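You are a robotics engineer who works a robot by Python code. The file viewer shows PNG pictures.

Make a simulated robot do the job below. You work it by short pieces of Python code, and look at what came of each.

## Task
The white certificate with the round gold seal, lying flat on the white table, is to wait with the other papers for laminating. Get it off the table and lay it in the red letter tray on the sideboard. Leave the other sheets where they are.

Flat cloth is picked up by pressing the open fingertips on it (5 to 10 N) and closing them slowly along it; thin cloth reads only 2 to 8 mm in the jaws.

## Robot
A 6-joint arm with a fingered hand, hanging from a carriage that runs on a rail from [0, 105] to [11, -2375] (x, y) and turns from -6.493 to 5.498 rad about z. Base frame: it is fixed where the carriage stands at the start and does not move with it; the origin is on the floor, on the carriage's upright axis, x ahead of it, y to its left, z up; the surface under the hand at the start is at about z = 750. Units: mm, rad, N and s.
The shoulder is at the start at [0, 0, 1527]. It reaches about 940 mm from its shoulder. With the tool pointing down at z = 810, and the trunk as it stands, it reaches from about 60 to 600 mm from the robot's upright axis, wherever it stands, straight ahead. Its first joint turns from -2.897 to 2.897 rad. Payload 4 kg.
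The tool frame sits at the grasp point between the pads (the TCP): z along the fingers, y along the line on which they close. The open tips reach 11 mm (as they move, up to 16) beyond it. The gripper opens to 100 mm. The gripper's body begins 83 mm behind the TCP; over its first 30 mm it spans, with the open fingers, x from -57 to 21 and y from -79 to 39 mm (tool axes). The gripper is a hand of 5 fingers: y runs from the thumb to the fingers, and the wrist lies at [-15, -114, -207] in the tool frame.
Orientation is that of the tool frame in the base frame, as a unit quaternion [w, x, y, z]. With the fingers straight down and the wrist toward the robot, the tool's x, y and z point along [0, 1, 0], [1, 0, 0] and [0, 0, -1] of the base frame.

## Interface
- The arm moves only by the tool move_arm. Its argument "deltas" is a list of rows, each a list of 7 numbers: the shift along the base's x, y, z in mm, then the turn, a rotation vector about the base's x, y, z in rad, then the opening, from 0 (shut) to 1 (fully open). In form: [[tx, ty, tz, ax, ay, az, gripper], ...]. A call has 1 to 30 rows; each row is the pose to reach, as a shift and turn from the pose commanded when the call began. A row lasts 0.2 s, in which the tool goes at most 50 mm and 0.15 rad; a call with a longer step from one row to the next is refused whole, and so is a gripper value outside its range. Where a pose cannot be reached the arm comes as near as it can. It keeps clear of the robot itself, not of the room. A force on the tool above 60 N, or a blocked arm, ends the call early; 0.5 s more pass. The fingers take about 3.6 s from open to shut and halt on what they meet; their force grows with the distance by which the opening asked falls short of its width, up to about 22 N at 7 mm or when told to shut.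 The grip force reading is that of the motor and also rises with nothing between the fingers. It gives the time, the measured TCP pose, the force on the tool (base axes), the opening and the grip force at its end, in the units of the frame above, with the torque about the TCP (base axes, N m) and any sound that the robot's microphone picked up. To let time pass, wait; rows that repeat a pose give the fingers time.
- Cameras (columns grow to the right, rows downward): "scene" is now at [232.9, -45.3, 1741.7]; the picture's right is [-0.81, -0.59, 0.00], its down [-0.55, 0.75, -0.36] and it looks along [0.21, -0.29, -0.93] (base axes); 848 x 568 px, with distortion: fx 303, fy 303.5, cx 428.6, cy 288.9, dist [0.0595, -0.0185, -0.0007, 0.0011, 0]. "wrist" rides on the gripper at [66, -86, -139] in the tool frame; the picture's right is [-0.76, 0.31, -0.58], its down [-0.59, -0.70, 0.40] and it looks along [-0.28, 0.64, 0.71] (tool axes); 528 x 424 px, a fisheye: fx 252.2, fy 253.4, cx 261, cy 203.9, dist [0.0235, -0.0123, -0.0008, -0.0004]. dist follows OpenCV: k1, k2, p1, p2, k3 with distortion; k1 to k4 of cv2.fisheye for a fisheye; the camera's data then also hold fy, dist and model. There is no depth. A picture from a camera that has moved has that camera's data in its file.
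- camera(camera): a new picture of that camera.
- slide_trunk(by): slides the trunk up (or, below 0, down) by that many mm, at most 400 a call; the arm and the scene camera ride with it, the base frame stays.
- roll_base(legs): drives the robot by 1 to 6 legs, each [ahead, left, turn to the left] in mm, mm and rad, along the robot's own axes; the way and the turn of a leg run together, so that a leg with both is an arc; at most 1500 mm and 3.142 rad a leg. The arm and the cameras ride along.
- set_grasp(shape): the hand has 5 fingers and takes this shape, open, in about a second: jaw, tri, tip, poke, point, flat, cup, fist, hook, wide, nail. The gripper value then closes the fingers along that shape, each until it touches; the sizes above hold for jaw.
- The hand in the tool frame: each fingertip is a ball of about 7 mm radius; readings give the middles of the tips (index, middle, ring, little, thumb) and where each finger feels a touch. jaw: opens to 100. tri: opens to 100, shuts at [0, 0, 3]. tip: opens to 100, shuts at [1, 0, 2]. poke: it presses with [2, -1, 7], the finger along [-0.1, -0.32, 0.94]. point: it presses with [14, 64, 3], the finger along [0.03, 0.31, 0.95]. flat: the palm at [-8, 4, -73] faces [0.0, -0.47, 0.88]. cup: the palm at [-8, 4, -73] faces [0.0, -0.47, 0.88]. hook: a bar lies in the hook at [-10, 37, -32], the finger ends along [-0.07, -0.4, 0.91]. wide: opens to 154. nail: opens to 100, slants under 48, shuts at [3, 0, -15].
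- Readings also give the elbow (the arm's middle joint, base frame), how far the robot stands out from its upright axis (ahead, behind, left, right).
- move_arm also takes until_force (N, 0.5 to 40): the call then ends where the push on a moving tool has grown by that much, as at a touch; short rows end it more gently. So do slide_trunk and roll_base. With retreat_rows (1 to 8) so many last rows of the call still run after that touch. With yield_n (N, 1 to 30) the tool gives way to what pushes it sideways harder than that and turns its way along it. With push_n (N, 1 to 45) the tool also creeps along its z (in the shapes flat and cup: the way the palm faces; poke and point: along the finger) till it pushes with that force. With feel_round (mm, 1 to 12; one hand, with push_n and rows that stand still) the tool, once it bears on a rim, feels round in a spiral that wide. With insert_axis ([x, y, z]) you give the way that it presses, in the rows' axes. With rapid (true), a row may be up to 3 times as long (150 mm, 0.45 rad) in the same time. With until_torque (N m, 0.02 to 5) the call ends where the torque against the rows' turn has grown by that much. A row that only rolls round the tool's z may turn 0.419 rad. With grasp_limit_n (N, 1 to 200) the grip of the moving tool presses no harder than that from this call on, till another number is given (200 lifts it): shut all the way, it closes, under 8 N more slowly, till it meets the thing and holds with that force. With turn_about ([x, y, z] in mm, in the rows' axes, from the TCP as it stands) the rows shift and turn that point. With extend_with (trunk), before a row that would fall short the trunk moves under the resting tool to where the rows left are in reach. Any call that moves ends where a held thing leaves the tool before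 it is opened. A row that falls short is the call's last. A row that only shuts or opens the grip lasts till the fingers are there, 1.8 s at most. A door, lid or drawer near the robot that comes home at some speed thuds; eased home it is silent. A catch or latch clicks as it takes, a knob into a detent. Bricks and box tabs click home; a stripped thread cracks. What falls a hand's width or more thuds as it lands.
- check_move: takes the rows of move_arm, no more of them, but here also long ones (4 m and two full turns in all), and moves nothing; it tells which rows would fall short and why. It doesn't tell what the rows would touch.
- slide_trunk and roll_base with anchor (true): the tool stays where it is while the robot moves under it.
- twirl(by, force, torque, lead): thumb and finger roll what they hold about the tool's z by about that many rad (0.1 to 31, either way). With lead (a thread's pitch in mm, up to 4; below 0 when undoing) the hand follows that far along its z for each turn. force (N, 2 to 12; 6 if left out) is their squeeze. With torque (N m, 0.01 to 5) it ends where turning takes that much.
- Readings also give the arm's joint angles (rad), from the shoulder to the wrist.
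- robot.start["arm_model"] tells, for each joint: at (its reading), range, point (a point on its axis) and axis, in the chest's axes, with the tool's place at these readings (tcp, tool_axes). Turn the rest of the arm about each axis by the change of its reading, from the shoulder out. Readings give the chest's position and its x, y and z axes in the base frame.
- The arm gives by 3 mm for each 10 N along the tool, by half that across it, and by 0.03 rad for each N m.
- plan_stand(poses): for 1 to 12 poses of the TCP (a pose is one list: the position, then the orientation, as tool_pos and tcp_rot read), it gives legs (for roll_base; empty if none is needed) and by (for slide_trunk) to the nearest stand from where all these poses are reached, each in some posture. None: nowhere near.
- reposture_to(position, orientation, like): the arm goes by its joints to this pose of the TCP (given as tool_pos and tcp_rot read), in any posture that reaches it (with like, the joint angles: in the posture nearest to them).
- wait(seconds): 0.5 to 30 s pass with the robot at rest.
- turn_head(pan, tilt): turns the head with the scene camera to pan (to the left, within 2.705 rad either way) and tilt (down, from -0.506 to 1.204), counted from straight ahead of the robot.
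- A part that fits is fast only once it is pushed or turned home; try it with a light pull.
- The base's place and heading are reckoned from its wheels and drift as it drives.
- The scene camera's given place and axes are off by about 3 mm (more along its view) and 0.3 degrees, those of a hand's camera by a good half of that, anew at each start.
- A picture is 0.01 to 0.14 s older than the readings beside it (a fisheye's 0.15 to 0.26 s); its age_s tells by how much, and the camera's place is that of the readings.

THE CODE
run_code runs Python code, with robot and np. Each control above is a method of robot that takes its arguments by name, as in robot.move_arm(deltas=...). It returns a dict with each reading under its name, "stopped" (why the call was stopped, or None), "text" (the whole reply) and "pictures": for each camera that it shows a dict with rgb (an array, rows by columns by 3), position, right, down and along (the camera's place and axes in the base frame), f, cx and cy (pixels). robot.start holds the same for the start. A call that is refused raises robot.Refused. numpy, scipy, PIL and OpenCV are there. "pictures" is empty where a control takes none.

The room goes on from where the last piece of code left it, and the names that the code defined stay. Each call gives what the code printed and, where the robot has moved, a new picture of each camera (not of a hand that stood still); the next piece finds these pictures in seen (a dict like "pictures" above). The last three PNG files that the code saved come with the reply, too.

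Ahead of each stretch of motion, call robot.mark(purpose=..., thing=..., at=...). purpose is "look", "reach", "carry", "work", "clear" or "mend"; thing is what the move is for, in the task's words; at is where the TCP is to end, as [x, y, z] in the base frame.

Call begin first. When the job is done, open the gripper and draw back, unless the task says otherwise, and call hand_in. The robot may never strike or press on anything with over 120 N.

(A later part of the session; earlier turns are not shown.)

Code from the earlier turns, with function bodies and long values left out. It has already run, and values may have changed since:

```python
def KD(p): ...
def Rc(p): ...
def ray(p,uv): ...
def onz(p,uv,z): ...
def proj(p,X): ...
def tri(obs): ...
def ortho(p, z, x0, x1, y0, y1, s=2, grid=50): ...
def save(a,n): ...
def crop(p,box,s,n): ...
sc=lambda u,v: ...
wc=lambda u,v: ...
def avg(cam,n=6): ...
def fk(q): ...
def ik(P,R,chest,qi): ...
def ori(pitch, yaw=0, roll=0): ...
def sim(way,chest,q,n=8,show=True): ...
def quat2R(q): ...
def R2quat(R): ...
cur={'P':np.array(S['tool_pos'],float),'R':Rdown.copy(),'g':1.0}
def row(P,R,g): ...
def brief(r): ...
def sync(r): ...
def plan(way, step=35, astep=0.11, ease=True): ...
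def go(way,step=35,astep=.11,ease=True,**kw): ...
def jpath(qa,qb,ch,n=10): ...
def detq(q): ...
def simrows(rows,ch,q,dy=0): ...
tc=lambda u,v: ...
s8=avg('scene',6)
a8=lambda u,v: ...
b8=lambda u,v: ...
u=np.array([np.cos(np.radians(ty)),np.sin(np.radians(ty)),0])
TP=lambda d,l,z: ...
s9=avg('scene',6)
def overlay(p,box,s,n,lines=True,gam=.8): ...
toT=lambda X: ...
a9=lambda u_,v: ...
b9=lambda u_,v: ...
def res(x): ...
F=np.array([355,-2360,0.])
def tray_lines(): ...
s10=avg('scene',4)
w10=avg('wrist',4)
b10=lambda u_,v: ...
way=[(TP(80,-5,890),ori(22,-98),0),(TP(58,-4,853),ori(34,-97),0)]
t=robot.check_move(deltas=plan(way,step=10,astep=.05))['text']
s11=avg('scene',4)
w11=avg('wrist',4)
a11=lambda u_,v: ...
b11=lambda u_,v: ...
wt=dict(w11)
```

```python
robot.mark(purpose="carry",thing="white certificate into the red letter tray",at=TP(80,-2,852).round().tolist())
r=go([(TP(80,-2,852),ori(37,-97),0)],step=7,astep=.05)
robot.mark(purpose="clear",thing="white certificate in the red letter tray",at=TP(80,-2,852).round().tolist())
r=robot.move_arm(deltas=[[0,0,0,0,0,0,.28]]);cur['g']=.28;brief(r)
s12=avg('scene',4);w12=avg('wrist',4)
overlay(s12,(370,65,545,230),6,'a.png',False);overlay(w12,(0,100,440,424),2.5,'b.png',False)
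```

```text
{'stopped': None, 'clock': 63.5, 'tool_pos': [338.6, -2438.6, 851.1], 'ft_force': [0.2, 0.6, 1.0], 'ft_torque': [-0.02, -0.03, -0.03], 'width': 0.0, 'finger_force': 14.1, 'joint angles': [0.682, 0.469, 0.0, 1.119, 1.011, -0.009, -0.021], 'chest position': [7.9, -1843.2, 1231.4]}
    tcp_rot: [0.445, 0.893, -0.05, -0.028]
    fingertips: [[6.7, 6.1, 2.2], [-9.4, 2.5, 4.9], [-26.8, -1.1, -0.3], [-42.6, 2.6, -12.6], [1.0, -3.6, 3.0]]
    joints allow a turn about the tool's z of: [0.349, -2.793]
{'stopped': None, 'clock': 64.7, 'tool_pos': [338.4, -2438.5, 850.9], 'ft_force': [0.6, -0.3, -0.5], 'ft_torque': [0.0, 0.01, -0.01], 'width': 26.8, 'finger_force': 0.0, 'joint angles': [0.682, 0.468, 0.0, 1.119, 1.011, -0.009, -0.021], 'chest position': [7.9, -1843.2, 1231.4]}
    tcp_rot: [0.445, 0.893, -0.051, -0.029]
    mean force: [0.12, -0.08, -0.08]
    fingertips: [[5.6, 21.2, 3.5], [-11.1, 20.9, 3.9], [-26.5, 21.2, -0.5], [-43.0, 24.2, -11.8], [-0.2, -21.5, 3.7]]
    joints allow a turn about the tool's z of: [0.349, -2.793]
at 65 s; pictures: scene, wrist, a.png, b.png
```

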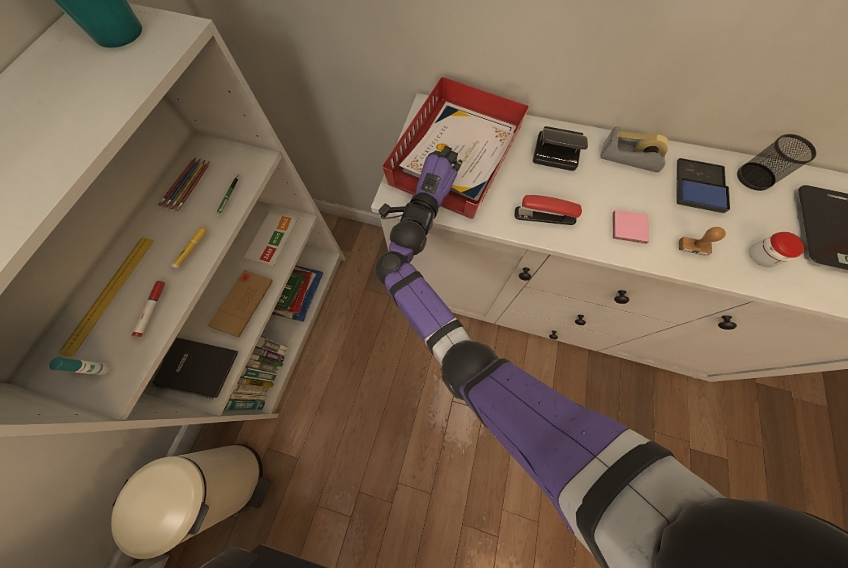

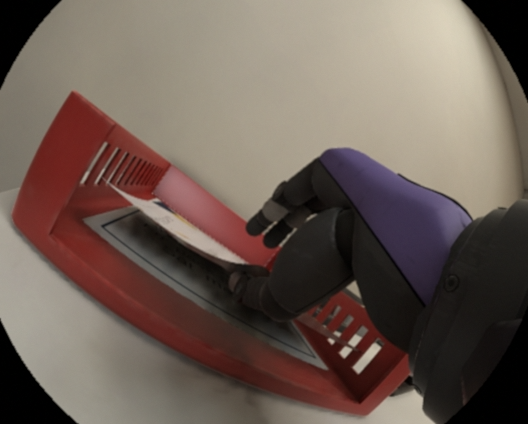

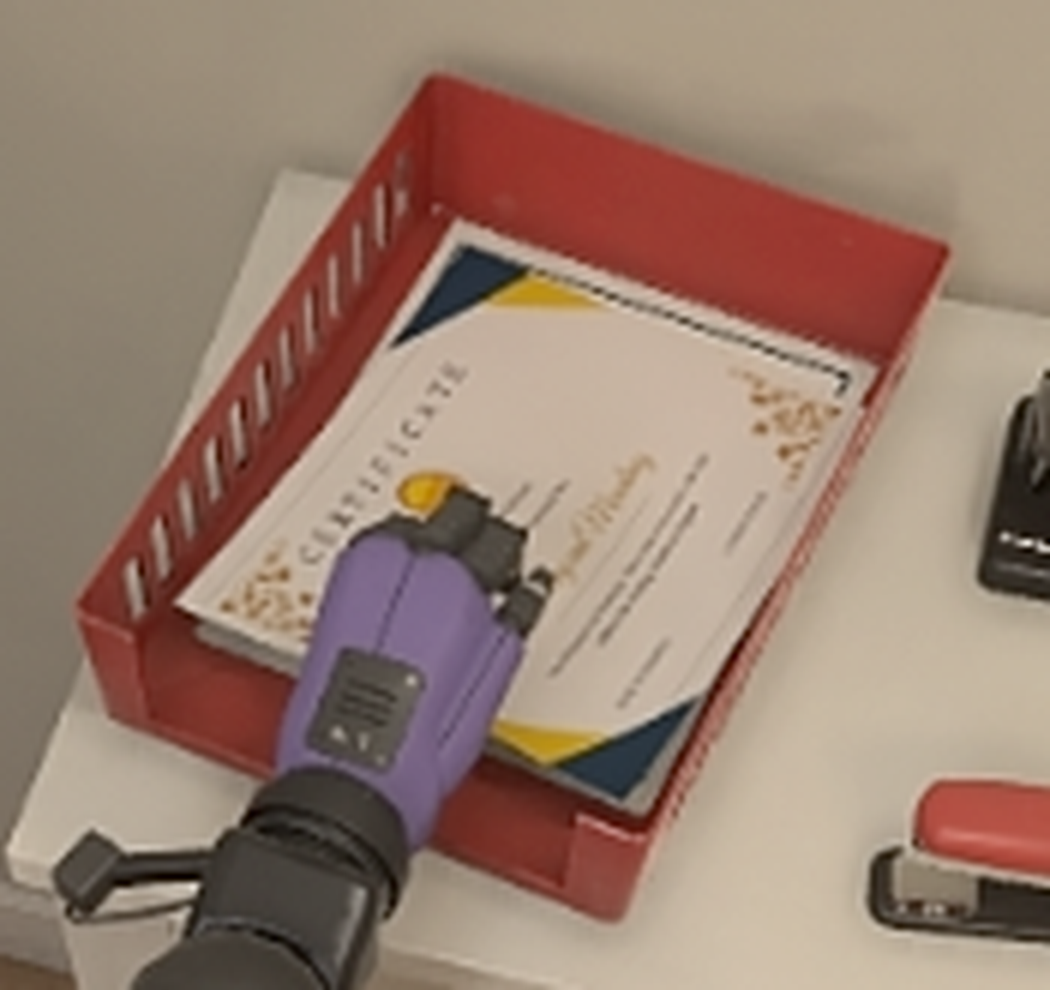

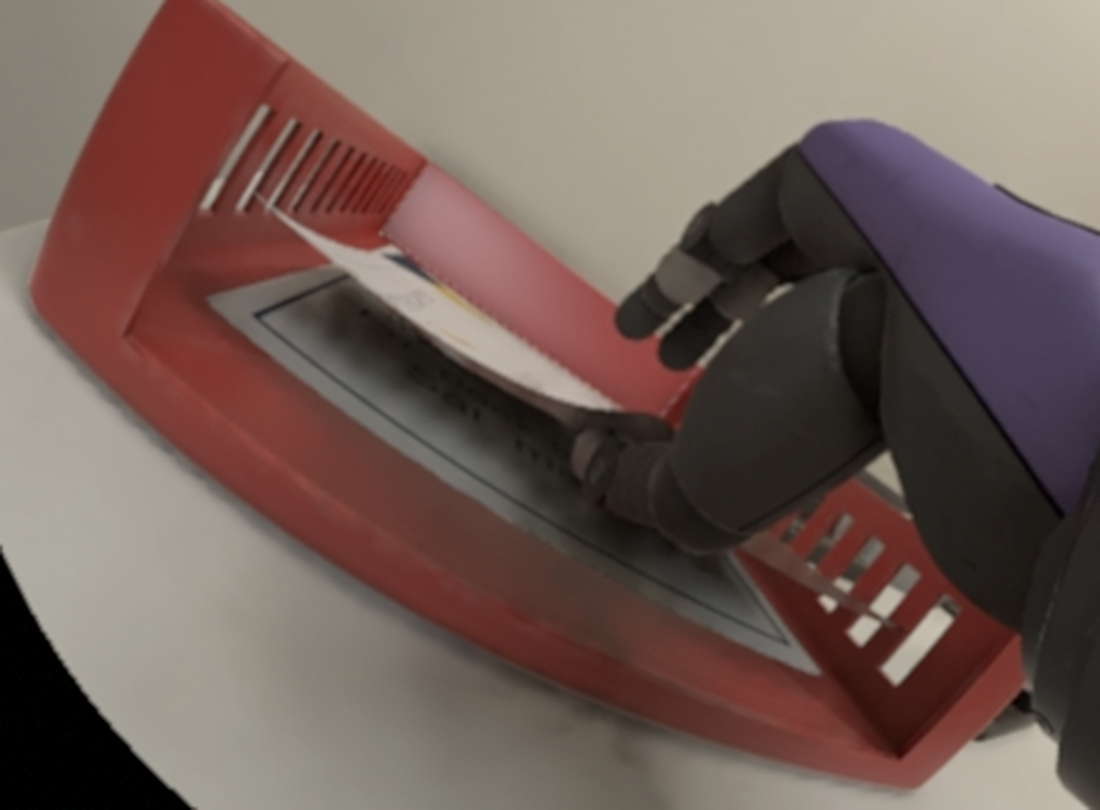

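```python
robot.mark(purpose="clear",thing="white certificate in the red letter tray",at=TP(-80,-10,915).round().tolist())
way=[(TP(25,-2,855),ori(38,-97),.28),(TP(-15,-2,862),ori(38,-97),.28),(TP(-80,-10,915),ori(40,-95),.8)]
t=robot.check_move(deltas=plan(way,step=18))['text'];print(t)
if t.startswith('every'): r=go(way,step=18)
s13=avg('scene',4);w13=avg('wrist',4)
overlay(s13,(370,65,545,230),6,'a.png',True);overlay(w13,(0,100,440,424),2.5,'b.png',False)
```

```text
every row is in reach
fingertips at the last pose, as now bent (base frame): [[364.0, -2296.0, 928.0], [347.0, -2295.0, 928.0], [332.0, -2290.0, 931.0], [316.0, -2283.0, 940.0], [360.0, -2267.0, 896.0]]
{'stopped': None, 'clock': 67.8, 'tool_pos': [358.7, -2278.7, 914.4], 'ft_force': [-0.5, 0.7, 0.8], 'ft_torque': [0.01, 0.01, 0.0], 'width': 79.4, 'finger_force': 0.0, 'joint angles': [0.335, 0.295, 0.0, 1.691, 1.365, -0.145, -0.414], 'chest position': [7.9, -1843.3, 1231.3]}
    tcp_rot: [0.423, 0.905, -0.037, -0.021]
    fingertips: [[6.0, 45.4, 3.0], [-11.2, 45.9, 3.2], [-27.0, 46.2, 1.3], [-42.6, 45.4, -17.2], [0.1, -47.3, 1.7]]
    joints allow a turn about the tool's z of: [0.0, -1.571]
at 68 s; pictures: scene, wrist, a.png, b.png
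```

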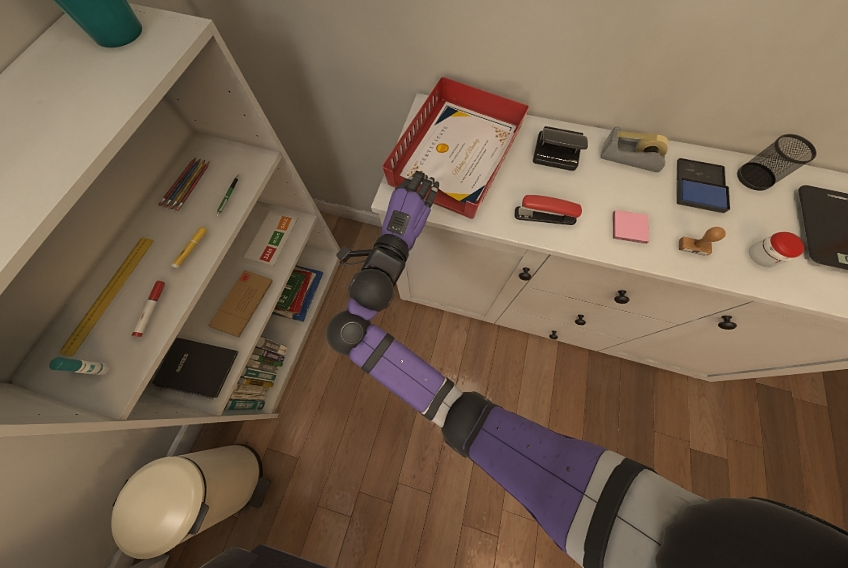

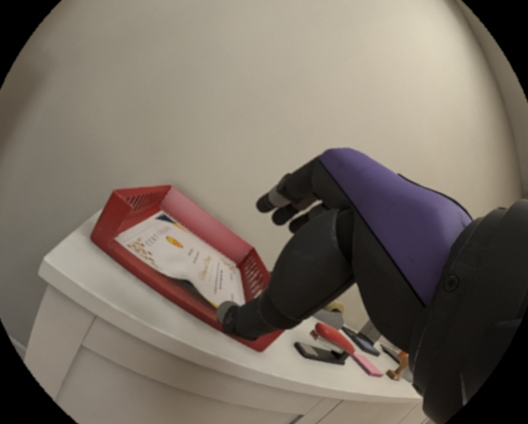

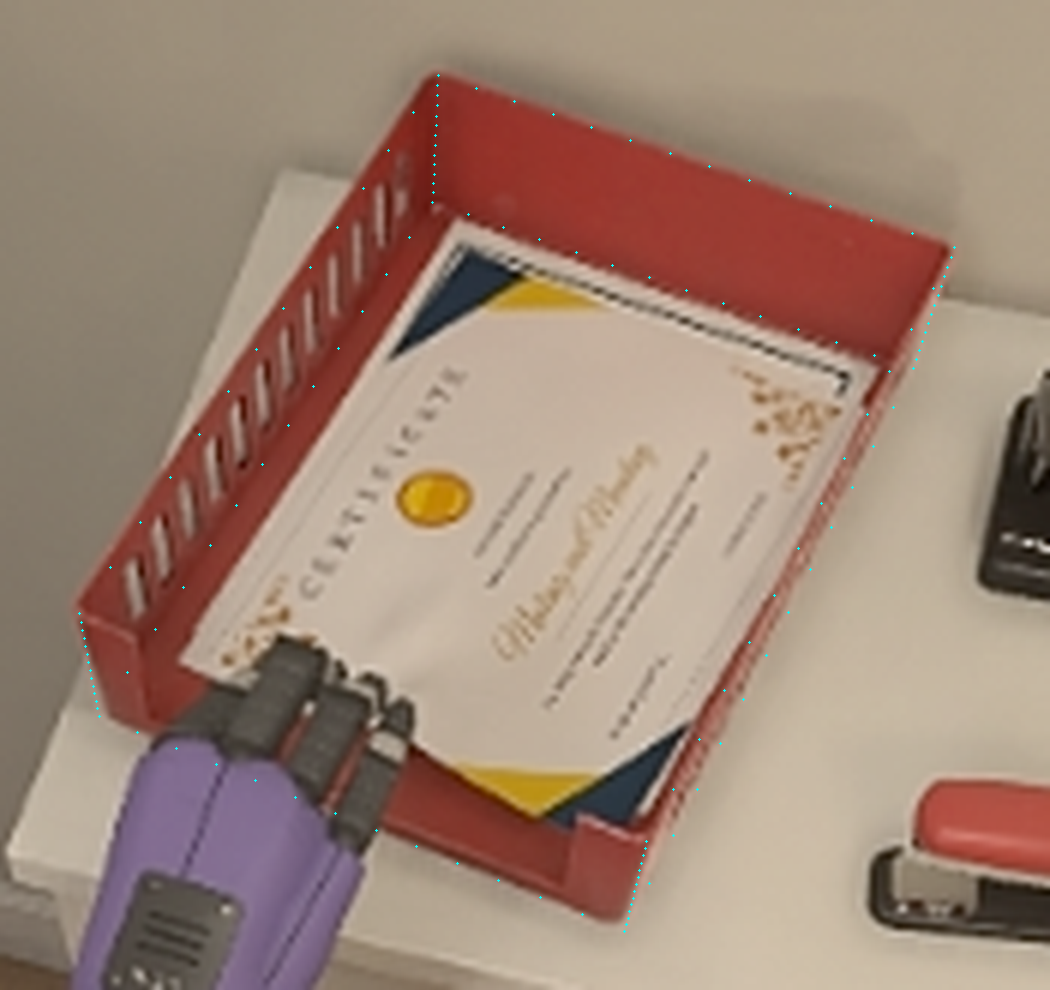

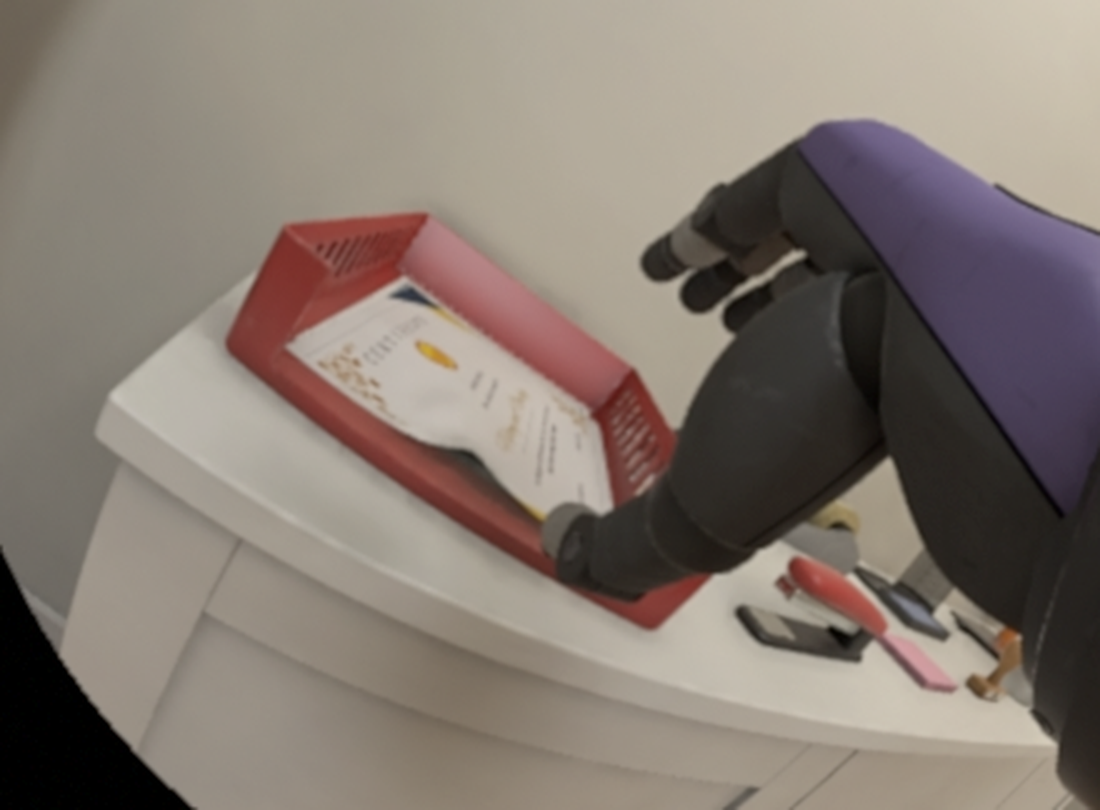

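```python
import time;time.sleep(2)
w14=avg('wrist',8);s14=avg('scene',4)
overlay(w14,(80,175,290,360),5,'a.png',False,1)
for uv in [(188.5,280.5),(114.5,238),(215,308),(155,267)]:
    d=ray(w14,uv);o=w14['position'];t=(34-(o-F)@u)/(d@u);print(toT(o+t*d))
```

```text
[ 34.   -3.1 824.6]
[ 34.   97.5 811.4]
[ 34.  -49.7 813.1]
[ 34.   38.3 813.8]
at 68 s; pictures: a.png
```

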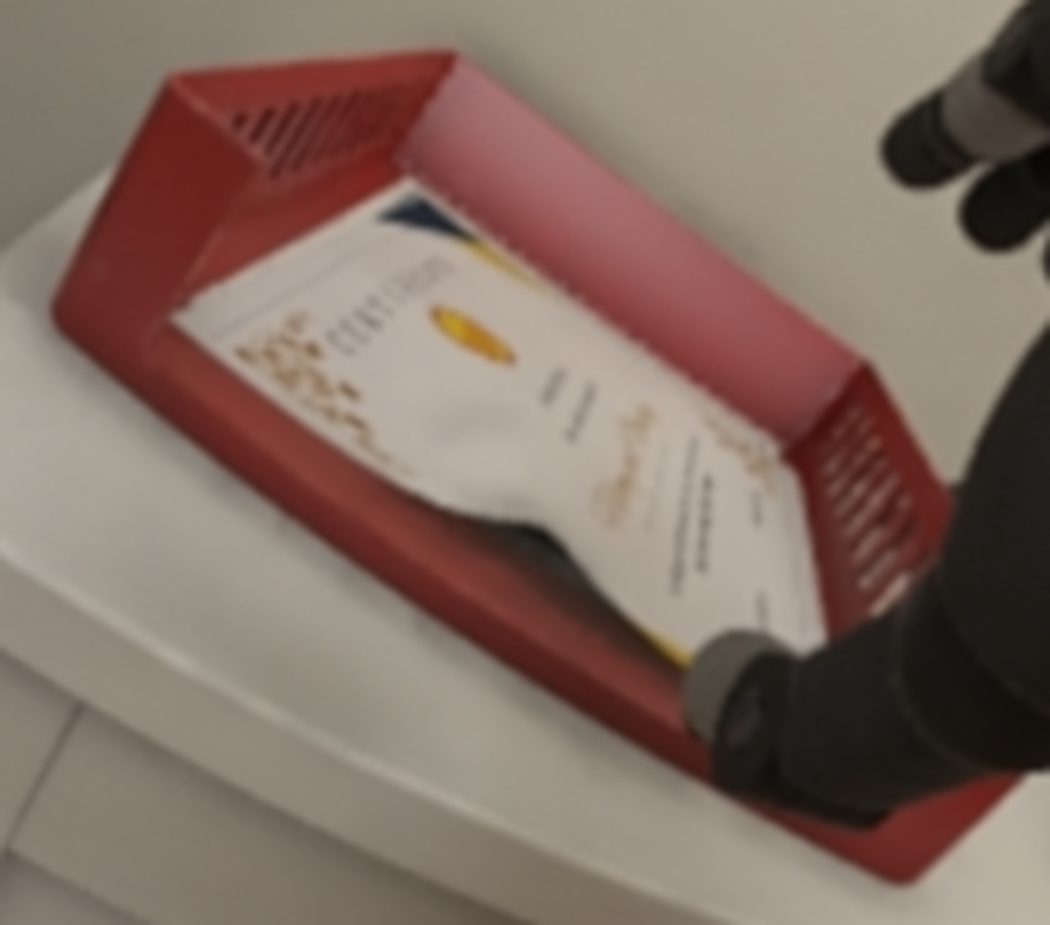

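Request:
hand_in()

```text
Handed in.
```

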